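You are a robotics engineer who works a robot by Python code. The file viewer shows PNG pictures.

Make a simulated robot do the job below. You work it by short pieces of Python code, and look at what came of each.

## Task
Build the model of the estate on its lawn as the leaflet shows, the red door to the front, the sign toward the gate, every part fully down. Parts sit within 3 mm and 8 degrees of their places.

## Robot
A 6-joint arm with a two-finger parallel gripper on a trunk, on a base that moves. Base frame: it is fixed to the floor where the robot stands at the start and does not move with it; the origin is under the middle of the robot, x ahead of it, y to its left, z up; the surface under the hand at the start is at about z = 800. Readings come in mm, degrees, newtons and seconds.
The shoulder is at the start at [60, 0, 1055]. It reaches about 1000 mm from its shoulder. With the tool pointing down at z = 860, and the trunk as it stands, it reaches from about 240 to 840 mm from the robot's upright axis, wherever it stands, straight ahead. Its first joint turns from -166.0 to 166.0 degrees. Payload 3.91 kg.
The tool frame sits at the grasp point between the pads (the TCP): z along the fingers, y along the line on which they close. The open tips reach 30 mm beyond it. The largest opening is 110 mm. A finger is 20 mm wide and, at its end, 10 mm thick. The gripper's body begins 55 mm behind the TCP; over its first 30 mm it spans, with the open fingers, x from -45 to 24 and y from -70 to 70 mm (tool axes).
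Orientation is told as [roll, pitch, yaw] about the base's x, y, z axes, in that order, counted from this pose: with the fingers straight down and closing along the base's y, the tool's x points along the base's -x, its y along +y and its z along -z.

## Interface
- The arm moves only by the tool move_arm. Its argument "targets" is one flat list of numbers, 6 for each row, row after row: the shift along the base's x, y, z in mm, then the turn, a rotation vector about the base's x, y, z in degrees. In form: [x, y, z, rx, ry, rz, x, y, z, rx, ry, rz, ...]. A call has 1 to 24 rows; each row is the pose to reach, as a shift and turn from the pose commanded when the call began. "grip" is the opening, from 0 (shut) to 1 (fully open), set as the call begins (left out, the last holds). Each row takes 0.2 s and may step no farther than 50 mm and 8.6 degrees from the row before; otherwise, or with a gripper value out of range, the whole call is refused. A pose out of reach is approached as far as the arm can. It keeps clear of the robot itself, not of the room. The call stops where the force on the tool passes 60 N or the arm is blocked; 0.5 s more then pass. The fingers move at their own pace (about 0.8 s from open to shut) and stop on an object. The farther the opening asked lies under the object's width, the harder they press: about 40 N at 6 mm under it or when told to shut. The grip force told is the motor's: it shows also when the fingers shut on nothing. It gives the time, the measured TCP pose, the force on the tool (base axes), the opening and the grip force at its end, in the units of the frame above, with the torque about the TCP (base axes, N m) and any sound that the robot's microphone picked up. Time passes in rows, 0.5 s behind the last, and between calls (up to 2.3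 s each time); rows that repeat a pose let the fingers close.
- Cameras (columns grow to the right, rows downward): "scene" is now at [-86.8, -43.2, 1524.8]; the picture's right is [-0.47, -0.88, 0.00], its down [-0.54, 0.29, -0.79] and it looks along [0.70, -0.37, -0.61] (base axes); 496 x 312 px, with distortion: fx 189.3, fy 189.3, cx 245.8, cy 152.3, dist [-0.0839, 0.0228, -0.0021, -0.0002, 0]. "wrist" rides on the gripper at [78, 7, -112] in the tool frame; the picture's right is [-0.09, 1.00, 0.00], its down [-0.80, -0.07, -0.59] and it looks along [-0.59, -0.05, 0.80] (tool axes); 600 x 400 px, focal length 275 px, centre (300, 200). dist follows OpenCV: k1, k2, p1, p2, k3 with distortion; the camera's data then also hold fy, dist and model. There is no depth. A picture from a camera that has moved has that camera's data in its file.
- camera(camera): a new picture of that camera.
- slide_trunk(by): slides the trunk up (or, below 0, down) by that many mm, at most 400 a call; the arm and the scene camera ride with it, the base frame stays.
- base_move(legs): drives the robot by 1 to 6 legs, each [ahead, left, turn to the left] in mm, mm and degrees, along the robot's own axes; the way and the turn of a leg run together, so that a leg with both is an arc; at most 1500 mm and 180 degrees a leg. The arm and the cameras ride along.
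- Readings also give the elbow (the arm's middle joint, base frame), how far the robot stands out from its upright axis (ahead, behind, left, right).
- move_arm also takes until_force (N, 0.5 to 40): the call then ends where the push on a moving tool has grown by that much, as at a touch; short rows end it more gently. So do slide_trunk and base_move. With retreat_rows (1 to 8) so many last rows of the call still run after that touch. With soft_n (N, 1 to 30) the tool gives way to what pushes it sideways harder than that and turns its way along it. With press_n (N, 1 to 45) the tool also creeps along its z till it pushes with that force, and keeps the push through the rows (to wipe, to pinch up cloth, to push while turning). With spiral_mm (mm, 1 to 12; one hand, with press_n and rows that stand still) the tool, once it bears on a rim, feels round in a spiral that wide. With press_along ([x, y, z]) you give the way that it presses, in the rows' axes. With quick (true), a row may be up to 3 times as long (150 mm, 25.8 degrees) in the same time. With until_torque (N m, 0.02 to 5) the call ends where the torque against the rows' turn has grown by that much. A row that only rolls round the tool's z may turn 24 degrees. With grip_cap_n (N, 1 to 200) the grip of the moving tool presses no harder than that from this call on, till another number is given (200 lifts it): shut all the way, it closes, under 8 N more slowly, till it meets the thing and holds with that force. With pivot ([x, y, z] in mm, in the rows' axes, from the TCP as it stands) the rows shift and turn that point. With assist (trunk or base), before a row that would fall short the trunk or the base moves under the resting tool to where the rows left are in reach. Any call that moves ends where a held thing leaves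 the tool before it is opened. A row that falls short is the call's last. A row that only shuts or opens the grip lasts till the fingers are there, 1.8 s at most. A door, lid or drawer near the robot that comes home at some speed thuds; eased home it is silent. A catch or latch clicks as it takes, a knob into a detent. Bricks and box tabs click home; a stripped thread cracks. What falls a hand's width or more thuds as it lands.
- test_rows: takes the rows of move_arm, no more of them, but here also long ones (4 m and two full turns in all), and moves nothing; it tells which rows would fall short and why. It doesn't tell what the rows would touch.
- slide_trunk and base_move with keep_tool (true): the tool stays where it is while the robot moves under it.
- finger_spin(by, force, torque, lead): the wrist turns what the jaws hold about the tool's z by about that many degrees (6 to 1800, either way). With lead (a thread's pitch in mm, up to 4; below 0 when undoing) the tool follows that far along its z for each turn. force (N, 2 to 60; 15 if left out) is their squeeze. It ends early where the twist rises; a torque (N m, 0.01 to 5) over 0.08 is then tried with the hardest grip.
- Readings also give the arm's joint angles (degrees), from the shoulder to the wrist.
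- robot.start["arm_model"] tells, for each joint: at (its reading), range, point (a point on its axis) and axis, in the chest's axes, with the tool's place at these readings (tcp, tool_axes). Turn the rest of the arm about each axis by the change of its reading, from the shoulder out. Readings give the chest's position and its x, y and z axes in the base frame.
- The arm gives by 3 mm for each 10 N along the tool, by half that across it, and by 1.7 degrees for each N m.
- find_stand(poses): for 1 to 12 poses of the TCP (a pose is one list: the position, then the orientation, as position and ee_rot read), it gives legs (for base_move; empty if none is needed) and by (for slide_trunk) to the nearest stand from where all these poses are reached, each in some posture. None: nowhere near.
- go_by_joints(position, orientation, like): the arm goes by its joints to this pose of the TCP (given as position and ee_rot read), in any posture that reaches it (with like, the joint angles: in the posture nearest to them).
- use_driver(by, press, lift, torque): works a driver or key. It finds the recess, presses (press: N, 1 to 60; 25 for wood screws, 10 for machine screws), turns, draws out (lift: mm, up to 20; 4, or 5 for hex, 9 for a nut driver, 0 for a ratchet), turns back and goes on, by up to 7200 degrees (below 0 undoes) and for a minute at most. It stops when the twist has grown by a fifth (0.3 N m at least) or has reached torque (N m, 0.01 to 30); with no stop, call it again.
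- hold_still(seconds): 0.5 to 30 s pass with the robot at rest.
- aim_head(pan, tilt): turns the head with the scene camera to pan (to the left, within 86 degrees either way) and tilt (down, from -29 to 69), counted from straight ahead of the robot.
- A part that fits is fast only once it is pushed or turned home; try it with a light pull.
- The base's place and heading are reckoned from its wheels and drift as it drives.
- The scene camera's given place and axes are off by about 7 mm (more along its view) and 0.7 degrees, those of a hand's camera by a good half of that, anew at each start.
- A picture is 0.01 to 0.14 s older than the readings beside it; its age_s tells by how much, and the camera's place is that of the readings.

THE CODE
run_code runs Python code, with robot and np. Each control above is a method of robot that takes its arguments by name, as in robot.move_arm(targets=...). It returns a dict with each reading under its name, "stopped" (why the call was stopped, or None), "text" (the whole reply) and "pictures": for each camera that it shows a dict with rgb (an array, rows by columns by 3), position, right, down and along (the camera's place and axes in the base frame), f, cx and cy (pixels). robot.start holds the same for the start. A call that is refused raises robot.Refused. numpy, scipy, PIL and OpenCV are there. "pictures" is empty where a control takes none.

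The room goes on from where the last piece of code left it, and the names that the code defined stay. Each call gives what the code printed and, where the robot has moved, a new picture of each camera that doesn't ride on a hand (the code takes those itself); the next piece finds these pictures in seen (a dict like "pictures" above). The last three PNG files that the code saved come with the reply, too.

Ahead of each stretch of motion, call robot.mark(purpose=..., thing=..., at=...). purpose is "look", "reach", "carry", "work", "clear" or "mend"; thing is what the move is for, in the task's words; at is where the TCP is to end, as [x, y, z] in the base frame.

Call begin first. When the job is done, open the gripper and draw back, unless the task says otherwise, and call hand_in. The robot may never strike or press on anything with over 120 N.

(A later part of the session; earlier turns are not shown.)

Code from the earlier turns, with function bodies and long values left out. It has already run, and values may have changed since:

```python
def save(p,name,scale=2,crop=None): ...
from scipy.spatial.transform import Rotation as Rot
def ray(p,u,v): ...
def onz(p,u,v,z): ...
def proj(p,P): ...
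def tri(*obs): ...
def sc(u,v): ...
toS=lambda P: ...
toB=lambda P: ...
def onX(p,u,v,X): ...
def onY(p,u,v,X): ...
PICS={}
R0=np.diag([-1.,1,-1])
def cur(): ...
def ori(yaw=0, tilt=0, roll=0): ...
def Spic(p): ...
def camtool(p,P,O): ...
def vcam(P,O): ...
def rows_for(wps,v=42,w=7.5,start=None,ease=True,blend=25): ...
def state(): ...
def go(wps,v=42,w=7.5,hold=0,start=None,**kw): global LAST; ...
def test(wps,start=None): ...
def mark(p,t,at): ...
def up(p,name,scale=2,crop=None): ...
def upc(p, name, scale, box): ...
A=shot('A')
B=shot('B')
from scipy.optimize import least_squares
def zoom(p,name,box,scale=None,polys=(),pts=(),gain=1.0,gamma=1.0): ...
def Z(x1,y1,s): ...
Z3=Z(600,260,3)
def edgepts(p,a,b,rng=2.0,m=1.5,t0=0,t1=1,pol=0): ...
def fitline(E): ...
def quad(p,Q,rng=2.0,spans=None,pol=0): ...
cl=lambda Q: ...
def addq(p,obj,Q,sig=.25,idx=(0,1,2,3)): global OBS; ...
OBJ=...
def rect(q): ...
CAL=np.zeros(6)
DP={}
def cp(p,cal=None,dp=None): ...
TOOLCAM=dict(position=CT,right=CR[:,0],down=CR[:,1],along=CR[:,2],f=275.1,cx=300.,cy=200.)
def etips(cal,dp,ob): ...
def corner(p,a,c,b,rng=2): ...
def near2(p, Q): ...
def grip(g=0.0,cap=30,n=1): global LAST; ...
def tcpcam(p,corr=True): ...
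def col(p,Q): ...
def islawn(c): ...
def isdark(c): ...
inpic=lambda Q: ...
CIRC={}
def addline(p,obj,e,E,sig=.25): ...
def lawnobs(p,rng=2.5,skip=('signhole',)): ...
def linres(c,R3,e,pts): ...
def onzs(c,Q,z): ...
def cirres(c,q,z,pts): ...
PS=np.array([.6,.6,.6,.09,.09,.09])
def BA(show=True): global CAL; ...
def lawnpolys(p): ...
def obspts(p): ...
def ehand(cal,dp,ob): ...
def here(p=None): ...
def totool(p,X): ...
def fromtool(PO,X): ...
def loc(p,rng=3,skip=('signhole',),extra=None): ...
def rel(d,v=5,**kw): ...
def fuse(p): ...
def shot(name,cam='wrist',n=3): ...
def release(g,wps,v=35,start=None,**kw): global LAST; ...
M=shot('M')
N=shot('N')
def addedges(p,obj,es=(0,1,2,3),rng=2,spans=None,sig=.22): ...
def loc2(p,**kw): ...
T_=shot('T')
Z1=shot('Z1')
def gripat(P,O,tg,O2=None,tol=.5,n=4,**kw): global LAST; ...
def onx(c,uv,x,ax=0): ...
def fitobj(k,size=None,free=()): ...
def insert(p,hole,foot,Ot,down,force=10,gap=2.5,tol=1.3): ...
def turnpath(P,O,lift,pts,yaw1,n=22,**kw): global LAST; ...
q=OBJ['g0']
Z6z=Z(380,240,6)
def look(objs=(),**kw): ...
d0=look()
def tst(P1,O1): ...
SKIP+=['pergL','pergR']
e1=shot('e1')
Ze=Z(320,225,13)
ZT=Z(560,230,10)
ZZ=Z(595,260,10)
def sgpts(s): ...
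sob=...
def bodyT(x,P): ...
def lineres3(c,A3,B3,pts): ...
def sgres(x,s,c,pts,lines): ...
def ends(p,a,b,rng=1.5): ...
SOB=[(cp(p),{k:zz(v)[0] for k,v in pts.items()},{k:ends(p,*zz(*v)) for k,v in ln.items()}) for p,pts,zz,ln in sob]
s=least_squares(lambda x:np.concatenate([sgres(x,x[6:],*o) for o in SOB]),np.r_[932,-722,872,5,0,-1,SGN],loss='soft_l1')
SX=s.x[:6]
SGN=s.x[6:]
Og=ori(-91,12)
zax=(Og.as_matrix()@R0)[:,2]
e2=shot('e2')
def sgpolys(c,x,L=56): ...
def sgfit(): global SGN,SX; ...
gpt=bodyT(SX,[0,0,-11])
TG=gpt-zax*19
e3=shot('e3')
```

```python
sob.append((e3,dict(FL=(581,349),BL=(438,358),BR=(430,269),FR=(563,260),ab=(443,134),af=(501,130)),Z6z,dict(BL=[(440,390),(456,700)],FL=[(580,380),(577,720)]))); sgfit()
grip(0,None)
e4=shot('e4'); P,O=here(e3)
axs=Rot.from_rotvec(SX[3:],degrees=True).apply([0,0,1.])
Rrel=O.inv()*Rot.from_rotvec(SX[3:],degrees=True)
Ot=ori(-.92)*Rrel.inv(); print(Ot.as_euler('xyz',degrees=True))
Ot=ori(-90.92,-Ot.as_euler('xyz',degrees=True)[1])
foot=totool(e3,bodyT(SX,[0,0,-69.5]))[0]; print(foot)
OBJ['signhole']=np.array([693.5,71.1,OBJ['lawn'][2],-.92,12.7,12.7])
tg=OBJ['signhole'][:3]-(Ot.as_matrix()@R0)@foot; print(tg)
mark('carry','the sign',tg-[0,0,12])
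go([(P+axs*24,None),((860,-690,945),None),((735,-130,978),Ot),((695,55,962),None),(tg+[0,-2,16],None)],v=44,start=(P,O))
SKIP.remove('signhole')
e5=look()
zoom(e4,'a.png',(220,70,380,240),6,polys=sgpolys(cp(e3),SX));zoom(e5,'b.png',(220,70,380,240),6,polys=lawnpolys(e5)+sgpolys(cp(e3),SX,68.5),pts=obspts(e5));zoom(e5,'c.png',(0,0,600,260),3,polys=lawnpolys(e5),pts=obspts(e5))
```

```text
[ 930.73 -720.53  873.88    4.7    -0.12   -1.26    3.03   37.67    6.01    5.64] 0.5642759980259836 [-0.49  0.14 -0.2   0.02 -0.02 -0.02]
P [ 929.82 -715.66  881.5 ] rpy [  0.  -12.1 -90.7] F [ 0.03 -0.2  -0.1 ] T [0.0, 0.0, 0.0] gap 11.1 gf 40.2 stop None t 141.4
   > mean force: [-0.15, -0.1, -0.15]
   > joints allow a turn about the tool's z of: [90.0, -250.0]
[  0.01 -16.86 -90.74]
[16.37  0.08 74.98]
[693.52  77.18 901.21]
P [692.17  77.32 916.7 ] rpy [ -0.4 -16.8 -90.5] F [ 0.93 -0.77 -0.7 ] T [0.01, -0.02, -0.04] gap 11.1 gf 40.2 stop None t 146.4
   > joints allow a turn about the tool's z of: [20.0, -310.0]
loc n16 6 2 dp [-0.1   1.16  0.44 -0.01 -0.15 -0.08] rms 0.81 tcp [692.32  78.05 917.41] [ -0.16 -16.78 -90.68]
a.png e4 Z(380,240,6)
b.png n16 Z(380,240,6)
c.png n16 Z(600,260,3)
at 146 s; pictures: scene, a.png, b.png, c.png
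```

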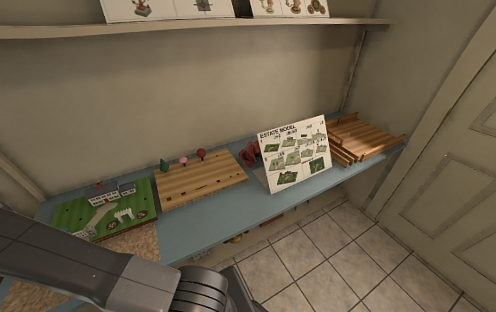

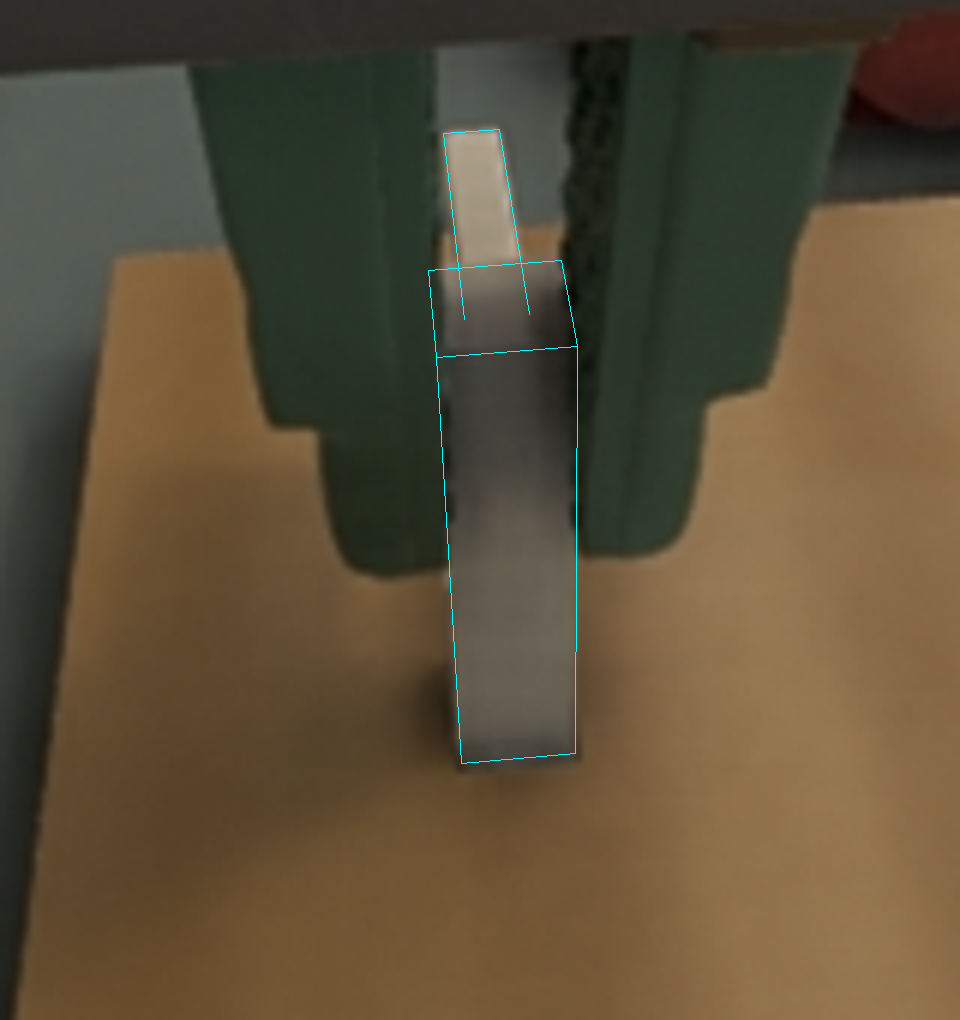

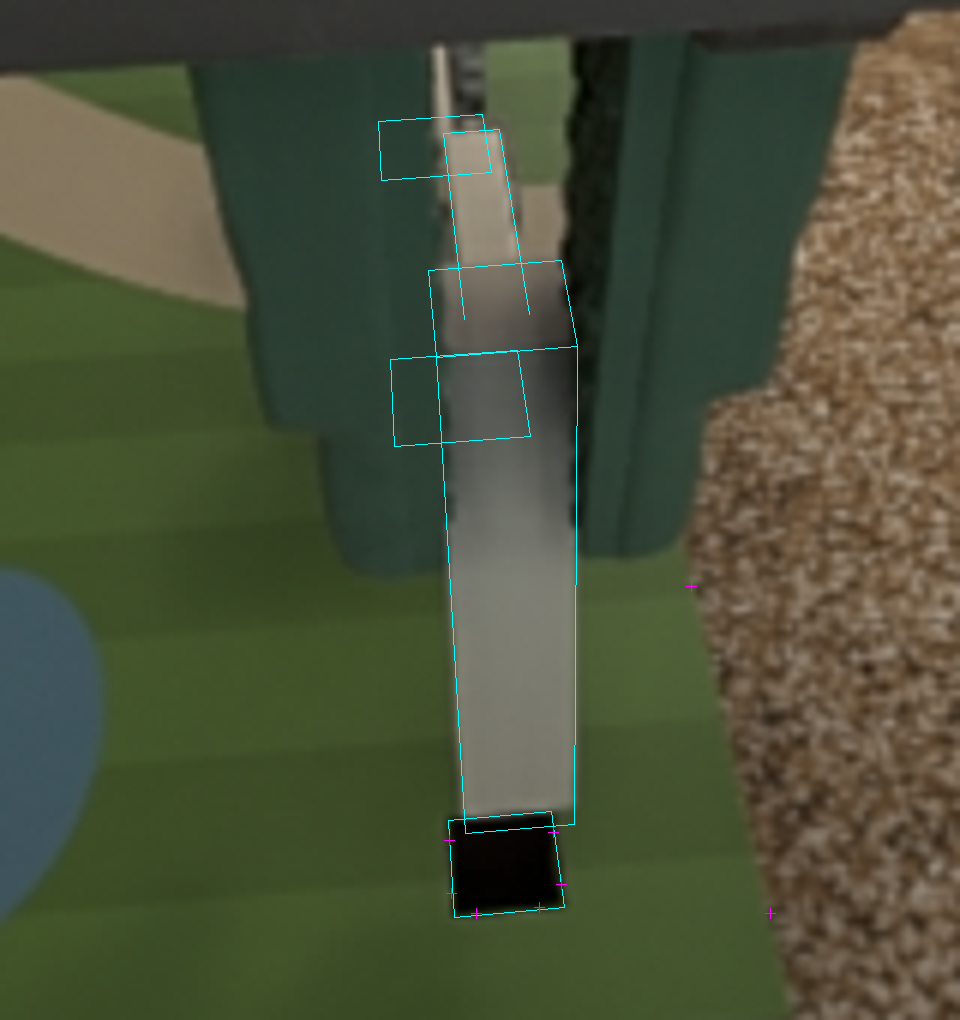

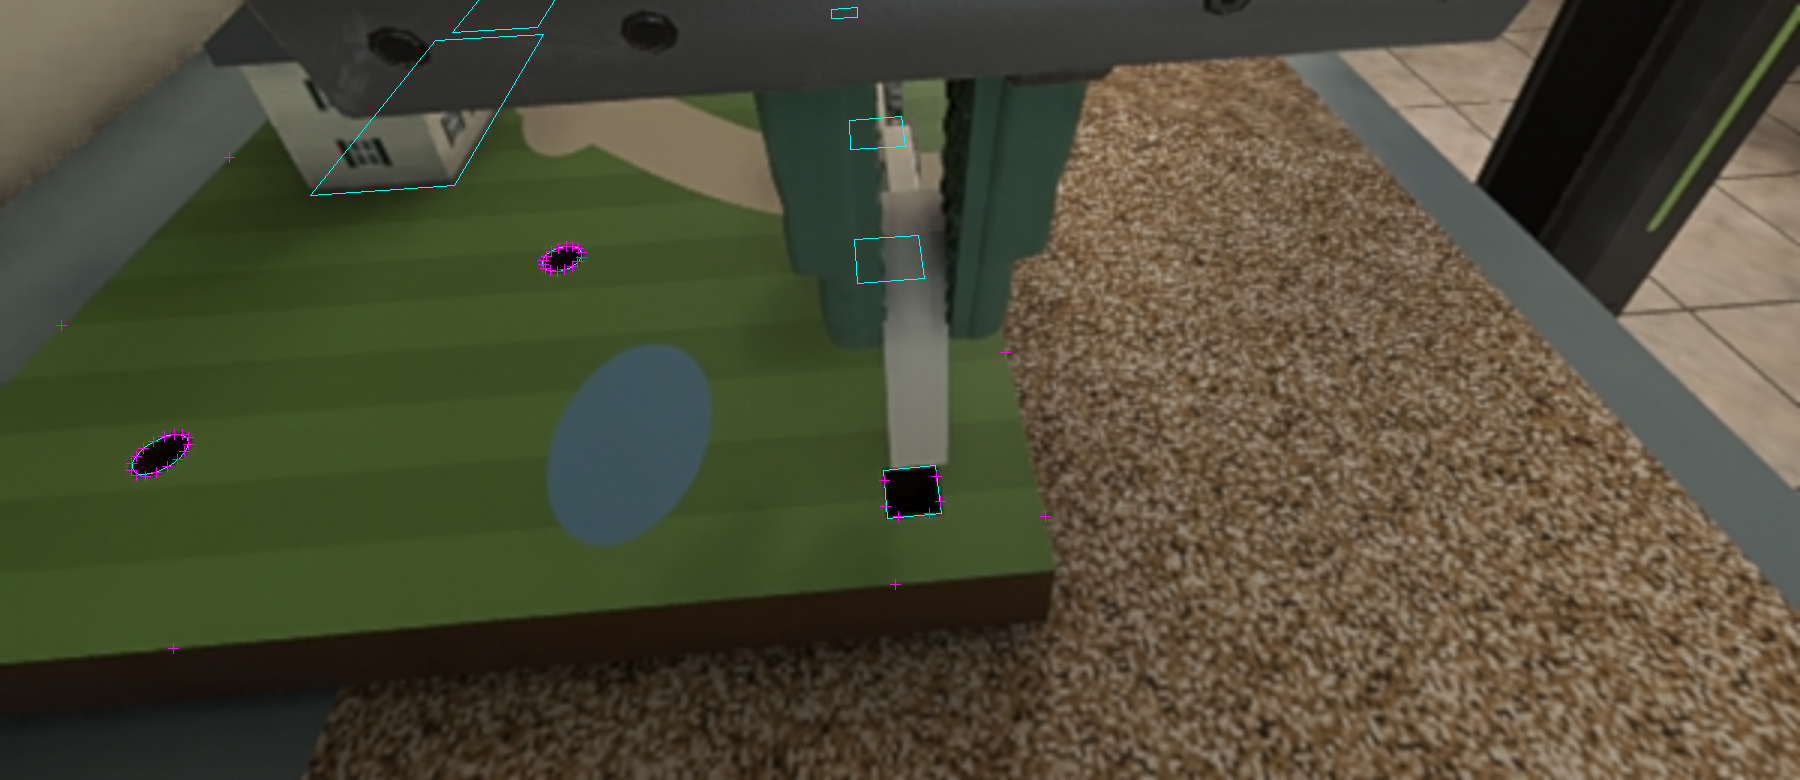

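```python
addq(d0,'signhole',Z(400,240,5)((0,0),(422,56),(485,52),(0,0)),.35,(1,2)); addq(e5,'signhole',Z6z((566,906),(0,0),(447,818),(453,916)),.3,(0,2,3))
cal0=CAL.copy(); foot=totool(e3,bodyT(SX,[0,0,-67.5]))[0]; foot[1]=.15
BA(False); tc=cp(TOOLCAM); print(OBJ['signhole'],CIRC,foot,CAL-cal0)
p1,p2=insert(e5,OBJ['signhole'][:3],foot-[.2,0,0],Ot,19,gap=3)
zoom(p1,'a.png',(220,70,380,240),6,polys=lawnpolys(p1))
if p2: zoom(p2,'b.png',(220,70,380,240),6,polys=lawnpolys(p2))
```

```text
cal [-1.33  1.38 -1.04 -0.32 -0.02 -0.05] sd [0.18 0.14 0.65 0.03 0.04 0.04] rms 0.5726014809317562
[693.69  70.51 824.83  -0.92  12.87  12.77] {'firhole': array([ 782.38, -294.15,    6.22]), 'pinkhole': array([797.08, -24.21,   6.07]), 'redhole': array([883.05,  39.46,   5.97])} [15.79  0.15 73.06] [-0.05 -0.02 -0.21 -0.01  0.02  0.01]
tcp at touch [693.64  76.79 899.27]
P [693.76  74.93 902.6 ] rpy [ -0.4 -16.8 -90.5] F [-0.3  -0.65  0.1 ] T [-0.01, -0.01, -0.03] gap 11.1 gf 40.0 stop None t 148.0
   > joints allow a turn about the tool's z of: [20.0, -310.0]
loc n17 6 2 dp [ 0.04  0.23 -0.02 -0.05  0.04  0.04] rms 0.59 tcp [694.1   74.86 902.46] [ -0.36 -16.83 -90.56]
foot err [ 0.03 -1.88  3.19]
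a.png n17 Z(380,240,6)
at 148 s; pictures: scene, a.png
```

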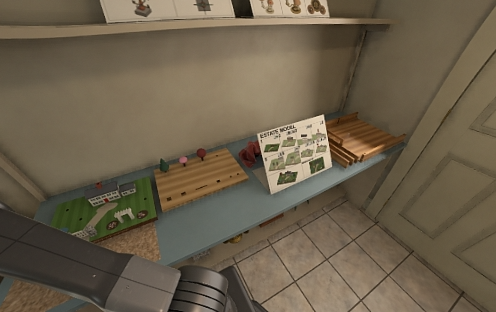

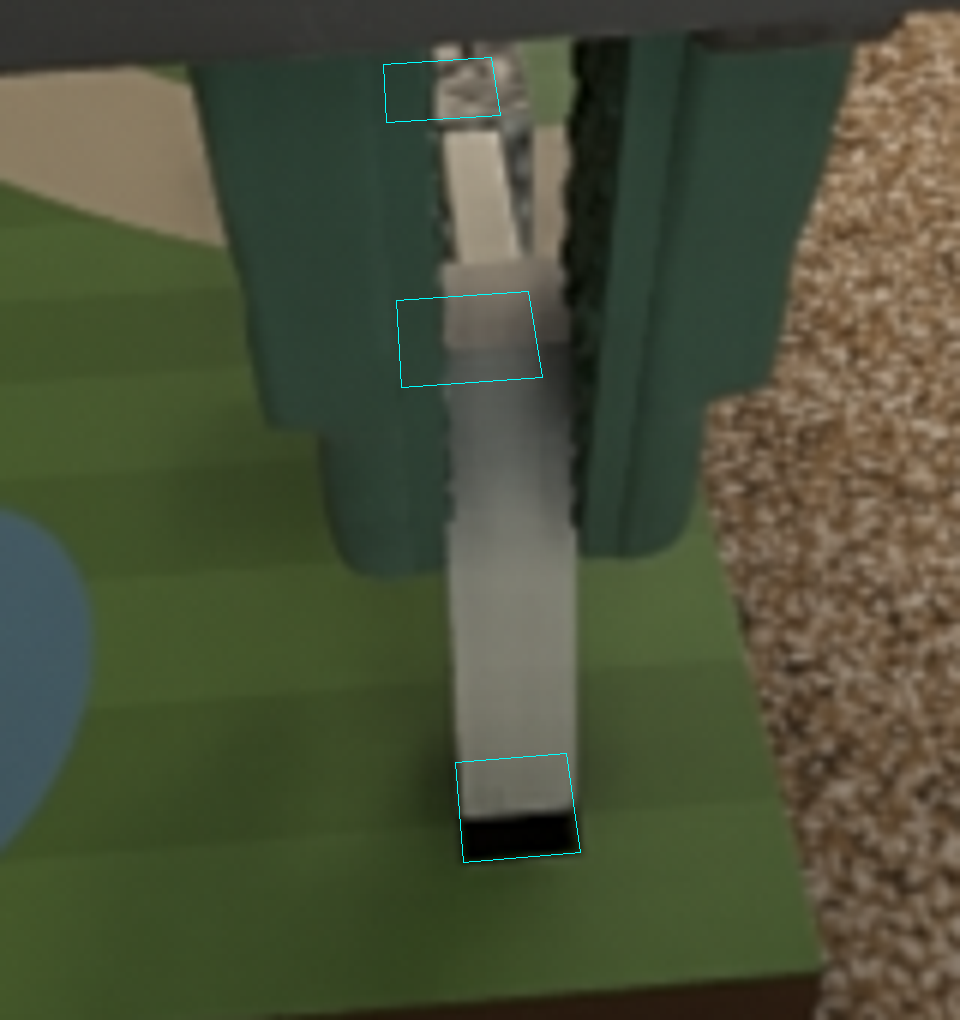

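```python
def push(p1,hole,foot,Ot,down,force=10):
    T=Ot.as_matrix()@R0; tg=np.array(hole,float)-T@np.array(foot,float)
    go([(tg+[0,0,1.5],Ot),(tg-[0,0,down],None)],v=4,start=tcpcam(p1),until_force=force)
    p2=look(); print('foot now',fromtool(tcpcam(p2),foot)[0]-hole); return p2
p2=push(p1,OBJ['signhole'][:3],foot-[.2,0,0],Ot,19,8)
zoom(p2,'b.png',(220,70,380,240),6,polys=lawnpolys(p2))
```

```text
P [692.68  76.69 889.1 ] rpy [  0.1 -16.8 -91.1] F [0.01 2.53 1.1 ] T [0.13, 0.03, 0.02] gap 11.1 gf 40.0 stop stopped in row 7: the force on the tool changed by as much as was asked; the commanded pose now lies on the row's line, as far along as the tool got t 149.8
   > joints allow a turn about the tool's z of: [20.0, -310.0]
   > stopped in row 7: the force on the tool changed by as much as was asked; the commanded pose now lies on the row's line, as far along as the tool got
loc n18 3 2 dp [ 0.11  0.31  0.25  0.   -0.01  0.03] rms 0.62 tcp [694.1   77.31 888.73] [  0.08 -16.81 -91.11]
foot now [  0.54   0.59 -10.54]
b.png n18 Z(380,240,6)
at 150 s; pictures: scene, b.png
```

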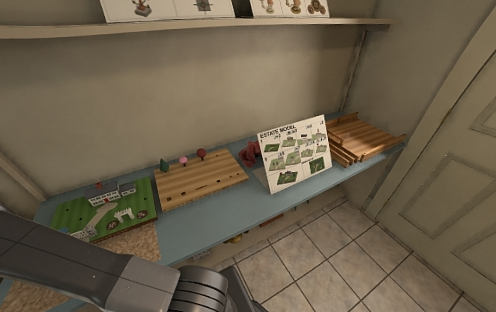

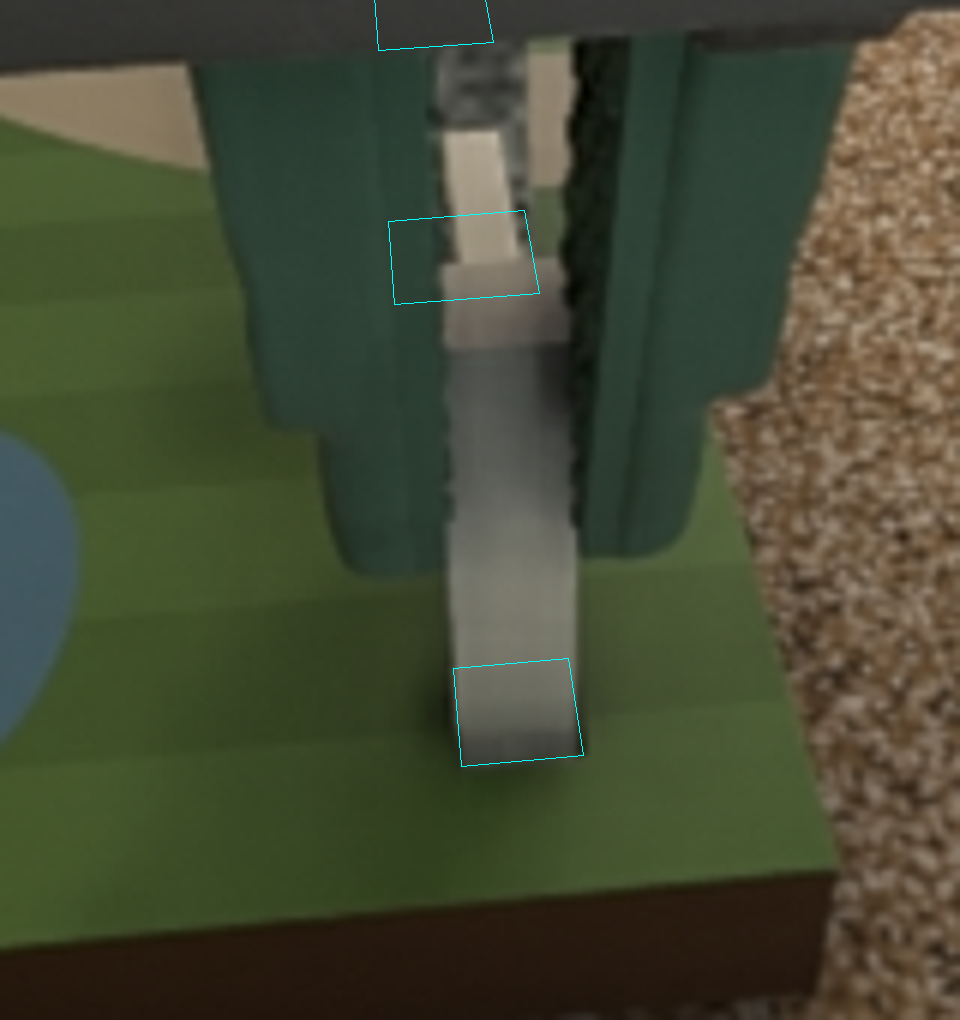

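```python
def outline(p,c0,r0,test,bg,n=72,rng=None):
    # radial search from c0 for the end of the region given by test(); kept where bg() lies outside
    out=[]
    for a in np.linspace(0,2*np.pi,n,endpoint=False):
        d=np.array([np.cos(a),np.sin(a)]); rs=np.arange(1,r0*1.6,.5); Q=c0+rs[:,None]*d; m=test(col(p,Q))
        if not m[0] or m.all(): continue
        q=Q[np.argmin(m)]
        if not inpic((q+2*d)[None])[0] or not bg(col(p,q+2.5*d))[0]: continue
        t=np.array([-d[1],d[0]]); E_=edgepts(p,q-.5*t,q+.5*t,1.6,0)
        if len(E_)==3: out.append(E_[1])
    return np.array(out)
isred=lambda c:(c[:,0]>1.7*c[:,1])&(c[:,2]>.75*c[:,1])
ispink=lambda c:(c[:,0]>1.3*c[:,1])&(c[:,2]>.82*c[:,1])&(c[:,0]>70)
isfir=lambda c:(c[:,1]>1.1*c[:,0])
iswood=lambda c:(c[:,0]>1.15*c[:,1])&(c[:,2]<.75*c[:,1])&(c[:,0]>70)
isbg=lambda c:iswood(c)|((c[:,1]<1.2*c[:,0])&(c[:,1]>c[:,0])&(c[:,1]>68))
def rays(c,Q):
    d=c['along']+np.outer((Q[:,0]-300)/c['f'],c['right'])+np.outer((Q[:,1]-200)/c['f'],c['down']); return d/np.linalg.norm(d,axis=1)[:,None]
def ellres(c,Q,cen,rad,ax=(0,0,1)):
    ax=np.array(ax,float)/np.linalg.norm(ax); S=np.eye(3)/rad[0]+np.outer(ax,ax)*(1/rad[1]-1/rad[0])
    o=S@(c['position']-cen); d=rays(c,Q)@S; d/=np.linalg.norm(d,axis=1)[:,None]
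    return (np.linalg.norm(np.cross(o,d),axis=1)-1)*np.mean(rad)
ro=[(p,outline(p,Z3(c)[0],r,isred,isbg)) for p,c,r in [(e1,(620,390),45),(A,(610,160),20),(T_,(60,690),50),(B,(400,245),20)]]
print([len(q) for p,q in ro])
s=least_squares(lambda x:np.concatenate([ellres(cp(p),q,x[:3],(x[3],x[3])) for p,q in ro]),[933,-627,868,23],loss='soft_l1',f_scale=.5); RED=s.x; print('red',RED,np.std(s.fun))
po=[(p,outline(p,Z3(c)[0],r,ispink,isbg)) for p,c,r in [(e1,(185,655),55),(A,(333,242),25),(M,(455,180),35),(B,(375,585),40)]]
print([len(q) for p,q in po])
s=least_squares(lambda x:np.concatenate([ellres(cp(p),q,x[:3],x[3:5],(x[5],x[6],1)) for p,q in po]),[935,-521,858,20,14,0,0],loss='soft_l1',f_scale=.5); PINK=s.x; print('pink',PINK,np.std(s.fun))
print('red base',onzs(cp(e1),Z3((686,447)),816.3)[0],onzs(cp(A),Z3((620,212)),816.3)[0],onzs(cp(Z1),Z3((60,574)),816.3)[0])
print('pink base',onzs(cp(e1),Z3((305,700)),816.3)[0],onzs(cp(M),Z3((521,252)),816.3)[0],onzs(cp(N),Z3((423,176)),816.3)[0])
print('fir apex',tri((cp(N),*Z3((290,284))[0]),(cp(M),*Z3((511,418))[0])))
zoom(N,'a.png',(360,30,520,180),7,gamma=.6);zoom(M,'b.png',(345,35,445,135),10,gamma=.6)
upc(q if isinstance(q,dict) else PICS['leaf1'],'c.png',14,(1180,340,1540,650))
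```

```text
[39, 26, 14, 28]
red [ 932.97 -626.14  870.94   26.91] 6.941641467008216
[42, 25, 41, 51]
pink [ 934.51 -521.14  861.2    23.02   15.25   -0.05   -0.01] 0.2884791876066233
red base [[ 932.12 -626.17  816.3 ]] [[ 935.04 -626.98  816.3 ]] [[ 934.16 -626.08  816.3 ]]
pink base [[ 934.64 -520.72  816.3 ]] [[ 934.23 -522.75  816.3 ]] [[ 934.2  -521.75  816.3 ]]
fir apex (array([ 936.42, -417.9 ,  910.66]), array([0.04, 0.04]))
a.png N Z(520,180,7)
b.png M Z(445,135,10)
at 150 s; pictures: a.png, b.png, c.png
```

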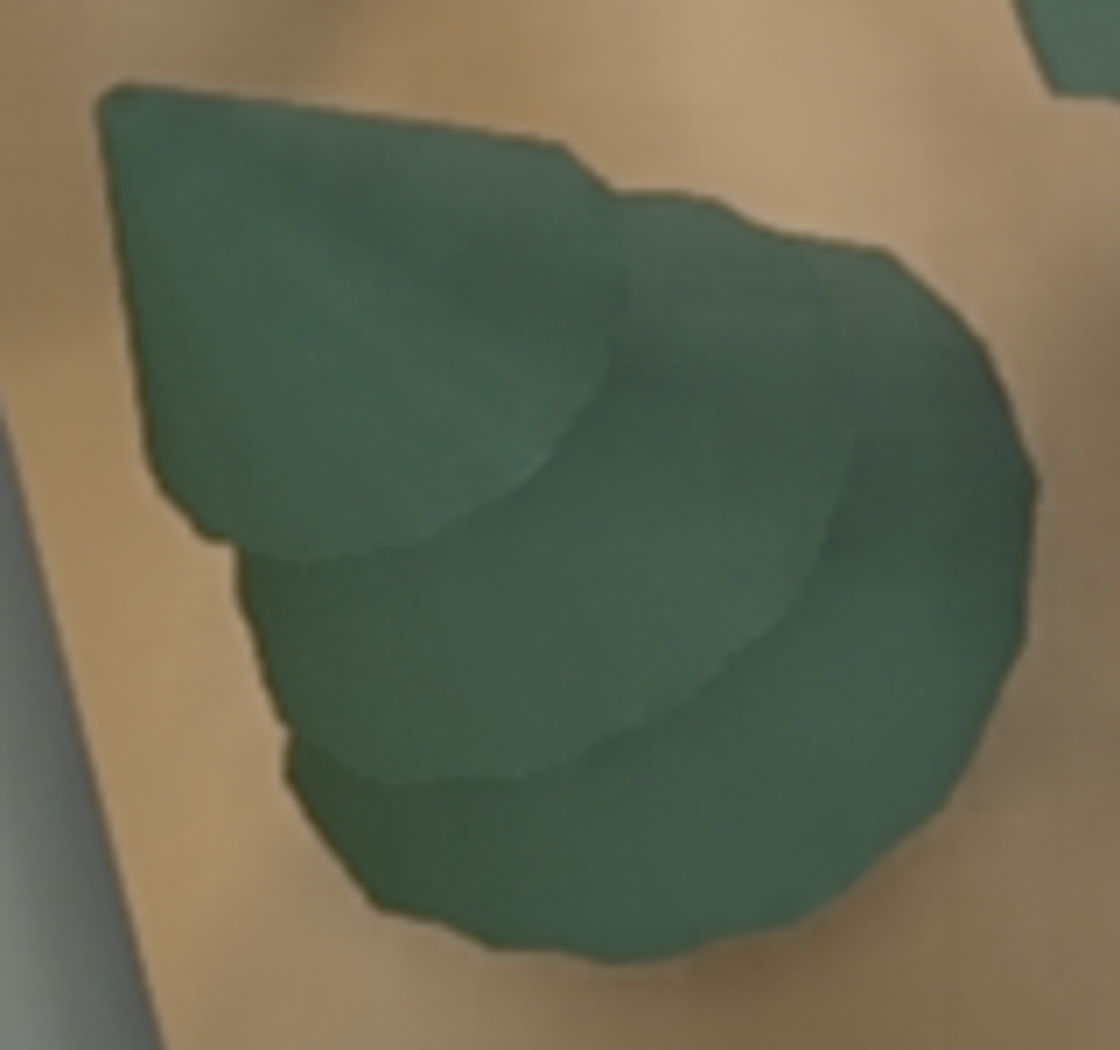

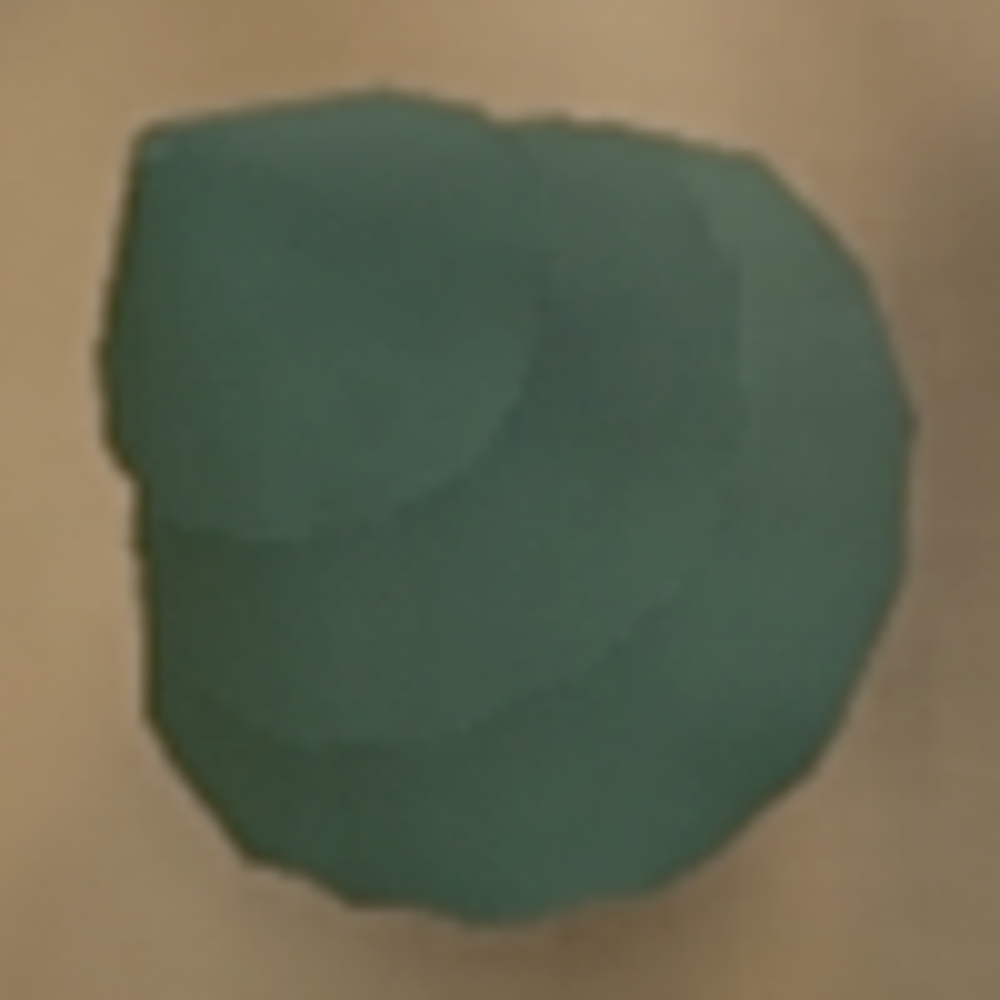

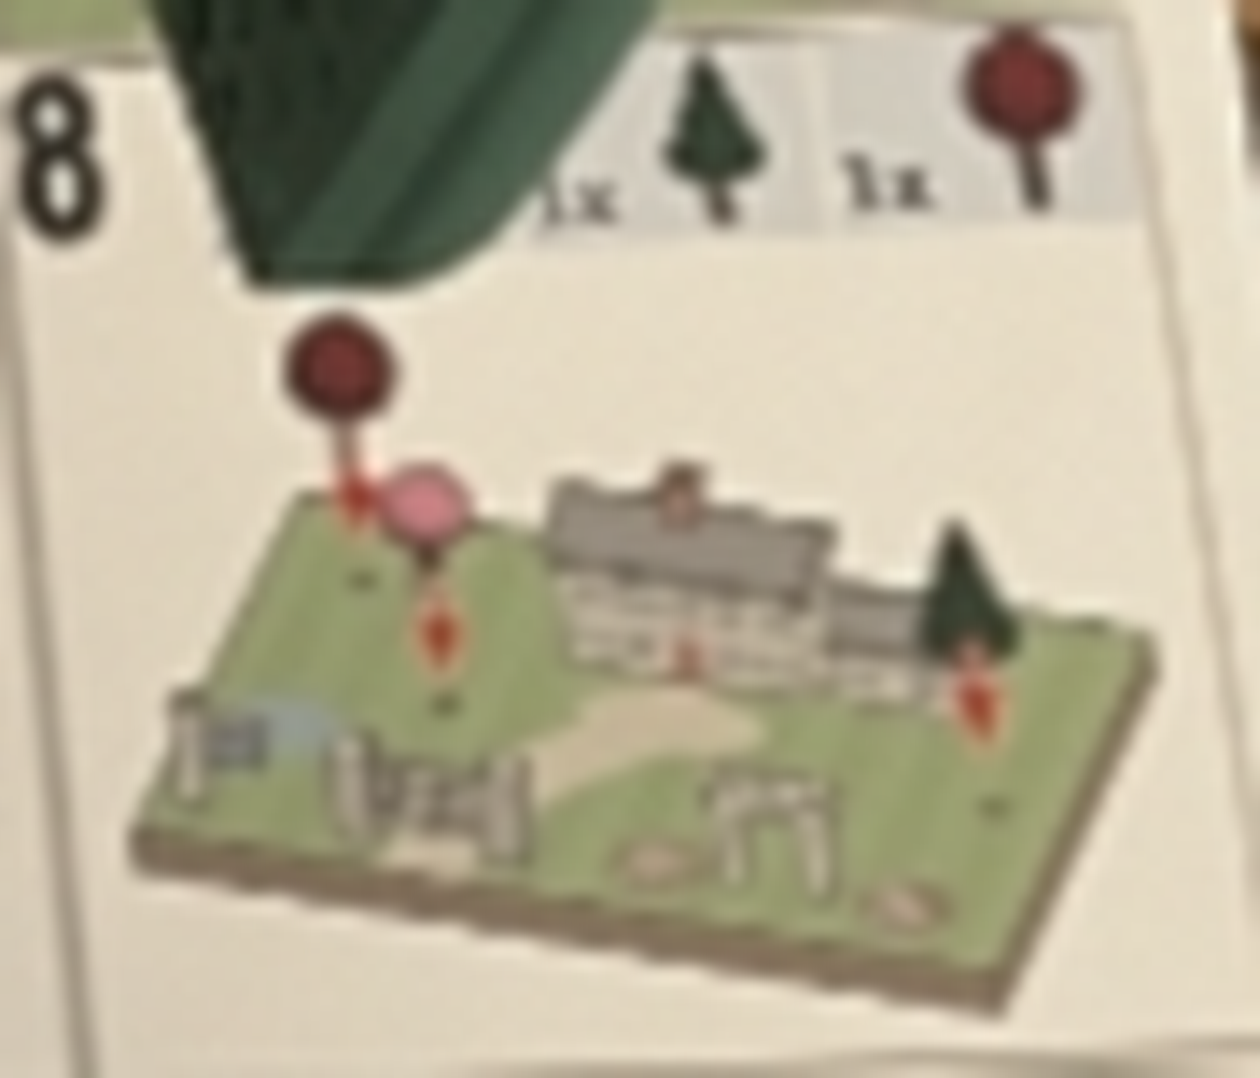

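```python
ZN=Z(520,180,7);ZM=Z(445,135,10)
rims=[([(885,250),(980,338),(1040,485),(1027,640),(945,808),(795,925),(620,966),(490,948),(375,907),(285,775)],[(760,155),(860,265),(918,420),(905,575),(820,770),(655,897),(485,928),(345,905),(245,860),(145,712)]),
([(810,255),(858,440),(795,600),(660,725),(520,778),(380,782)],[(690,185),(745,280),(745,420),(680,595),(540,700),(320,745)]),
([(560,145),(628,290),(607,365),(545,465),(420,540),(310,562),(205,540),(150,470)],[(385,85),(495,115),(548,270),(490,450),(290,540),(100,430)])]
for a,b in rims:
    s=least_squares(lambda x:np.r_[cirres(cp(N),x[[0,1,3]],x[2],ZN(*a)),cirres(cp(M),x[[0,1,3]],x[2],ZM(*b))],[936,-417,850,20]); print('rim',s.x,np.std(s.fun))
ro=[(p,q[np.abs(ellres(cp(p),q,RED[:3],(RED[3],)*2))<3]) for p,q in ro]
s=least_squares(lambda x:np.concatenate([ellres(cp(p),q,x[:3],x[3:5]) for p,q in ro]),np.r_[RED,27],loss='soft_l1',f_scale=.5); RED=s.x; print('red',RED,np.std(s.fun),[len(q) for p,q in ro])
SKIP.append('signhole')
P,O=here(p2); zs_=(O.as_matrix()@R0)[:,2]
mark('clear','the sign',P-zs_*38)
release(34,[(P-zs_*38,None)],start=(P,O))
f0=look()
Og=ori(-12,18); zax=(Og.as_matrix()@R0)[:,2]; TG=RED[:3]-zax*16
mark('reach','the red tree',TG)
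go([((760,-150,965),ori(-65,17)),((850,-520,972),ori(-22,18)),(TG-zax*70+[0,10,0],Og),(TG-zax*50,None)],start=here(f0),v=46,grip=76/110)
f1=shot('f1')
SX1=np.r_[OBJ['signhole'][:2],881.9,0,0,-.92]
zoom(f0,'a.png',(220,70,380,240),6,polys=sgpolys(cp(f0),SX1))
zoom(f1,'b.png',(0,0,600,260),3,pts=proj(cp(f1),[RED[:3],[933.5,-626.3,816.3],PINK[:3]]))
```

```text
rim [ 936.8  -419.09  841.74   26.  ] 1.2851270104681538
rim [ 936.76 -419.15  863.38   18.94] 0.420371602023174
rim [-35944.58 220544.38    868.62 224024.86] 14.741027172325488
red [ 932.85 -625.99  870.75   27.07   26.48] 0.25722285948961904 [29, 16, 14, 28]
P [692.56  87.1  924.9 ] rpy [  0.5 -17.1 -91.2] F [-0.45 -0.37 -0.2 ] T [0.02, 0.02, -0.02] gap 33.9 gf 0.0 stop None t 151.3
   > joints allow a turn about the tool's z of: [20.0, -310.0]
loc n19 3 2 dp [ 0.89 -0.03  0.18 -0.   -0.08  0.03] rms 0.66 tcp [694.59  86.63 924.75] [  0.51 -17.08 -91.25]
P [ 911.47 -620.46  932.8 ] rpy [  0.2 -17.5 -11.9] F [-0.06 -0.92  0.3 ] T [0.0, 0.0, 0.02] gap 75.8 gf 0.0 stop None t 156.0
   > joints allow a turn about the tool's z of: [170.0, -170.0]
a.png n19 Z(380,240,6)
b.png f1 Z(600,260,3)
at 156 s; pictures: scene, a.png, b.png
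```

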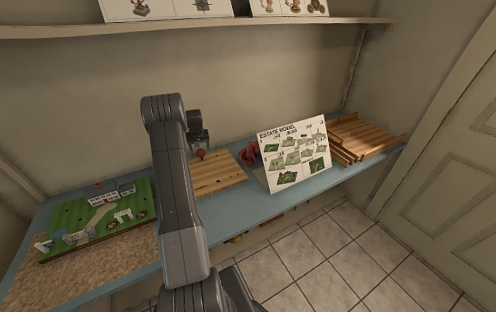

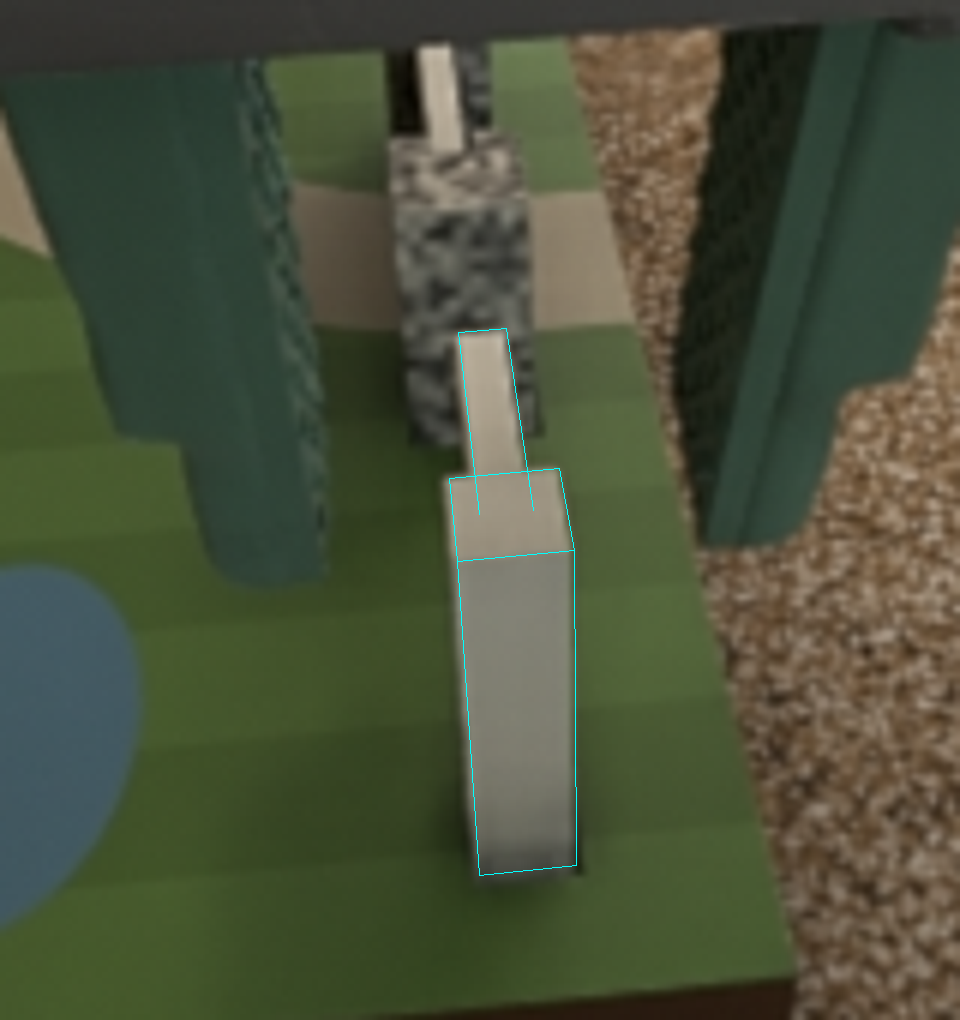

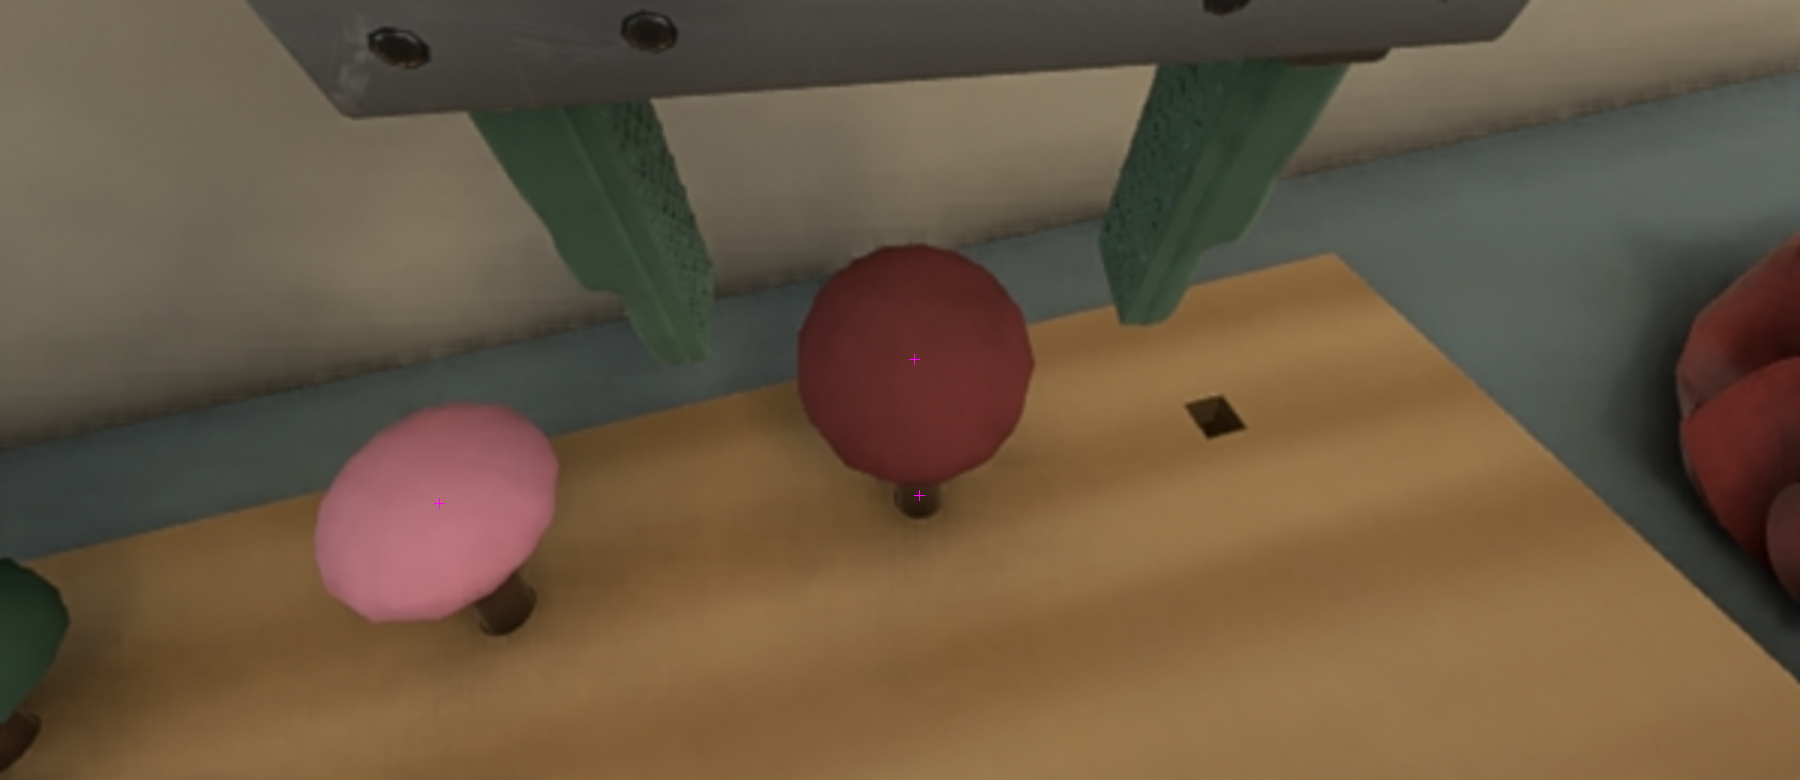

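```python
notfing=lambda c:~((c[:,1]>1.2*c[:,0]))&~isred(c)&~ispink(c)&(c[:,1]>55)
def locell(p,items):
    Q=[(outline(p,proj(cp(p),cen)[0],90,test,notfing),cen,rad,ax) for cen,rad,ax,test in items]
    Q=[(q[np.abs(ellres(cp(p),q,cen,rad,ax))<4],cen,rad,ax) for q,cen,rad,ax in Q]
    s=least_squares(lambda dp:np.concatenate([dp/PS]+[ellres(cp(p,None,dp),q,cen,rad,ax)/.5 for q,cen,rad,ax in Q]),np.zeros(6),loss='soft_l1',f_scale=2)
    DP[p['name']]=s.x; print('locell',[len(q[0]) for q in Q],s.x,np.std(s.fun)); return tcpcam(p)
REDI=(RED[:3],RED[3:5],(0,0,1),isred); PINKI=(PINK[:3],PINK[3:5],(PINK[5],PINK[6],1),ispink)
P,O=locell(f1,[REDI,PINKI])
go([(TG-zax*32,Og),(TG,None)],v=20,start=(P,O))
f2=shot('f2'); P,O=locell(f2,[REDI,PINKI]); ct=totool(f2,RED[:3])[0]; print(ct)
gripat(P,O,fromtool((P,O),[0,ct[1],0])[0][:2],tol=.6)
f3=shot('f3')
zoom(f2,'a.png',(200,70,400,240),6,gamma=.8);zoom(f3,'b.png',(200,70,400,240),6,gamma=.8)
```

```text
locell [64, 64] [-0.53  0.06  0.68 -0.02  0.01 -0.  ] 0.43766416694005983
P [ 930.14 -625.93  884.5 ] rpy [ -0.  -17.9 -11.9] F [ 0.02 -0.1  -0.2 ] T [0.0, -0.03, 0.01] gap 75.8 gf 0.0 stop None t 157.3
   > joints allow a turn about the tool's z of: [170.0, -170.0]
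locell [45, 56] [-0.27  1.43  1.5  -0.06 -0.    0.05] 0.6706086780736744
[ 1.91 -0.76 15.94]
P [ 929.83 -627.2   886.  ] rpy [  0.1 -18.1 -11.9] F [0.63 0.5  0.4 ] T [0.0, -0.02, 0.01] gap 51.7 gf 39.7 stop None t 158.8
   > mean force: [0.09, 0.27, 0.05]
   > joints allow a turn about the tool's z of: [170.0, -170.0]
a.png f2 Z(400,240,6)
b.png f3 Z(400,240,6)
at 159 s; pictures: scene, a.png, b.png
```

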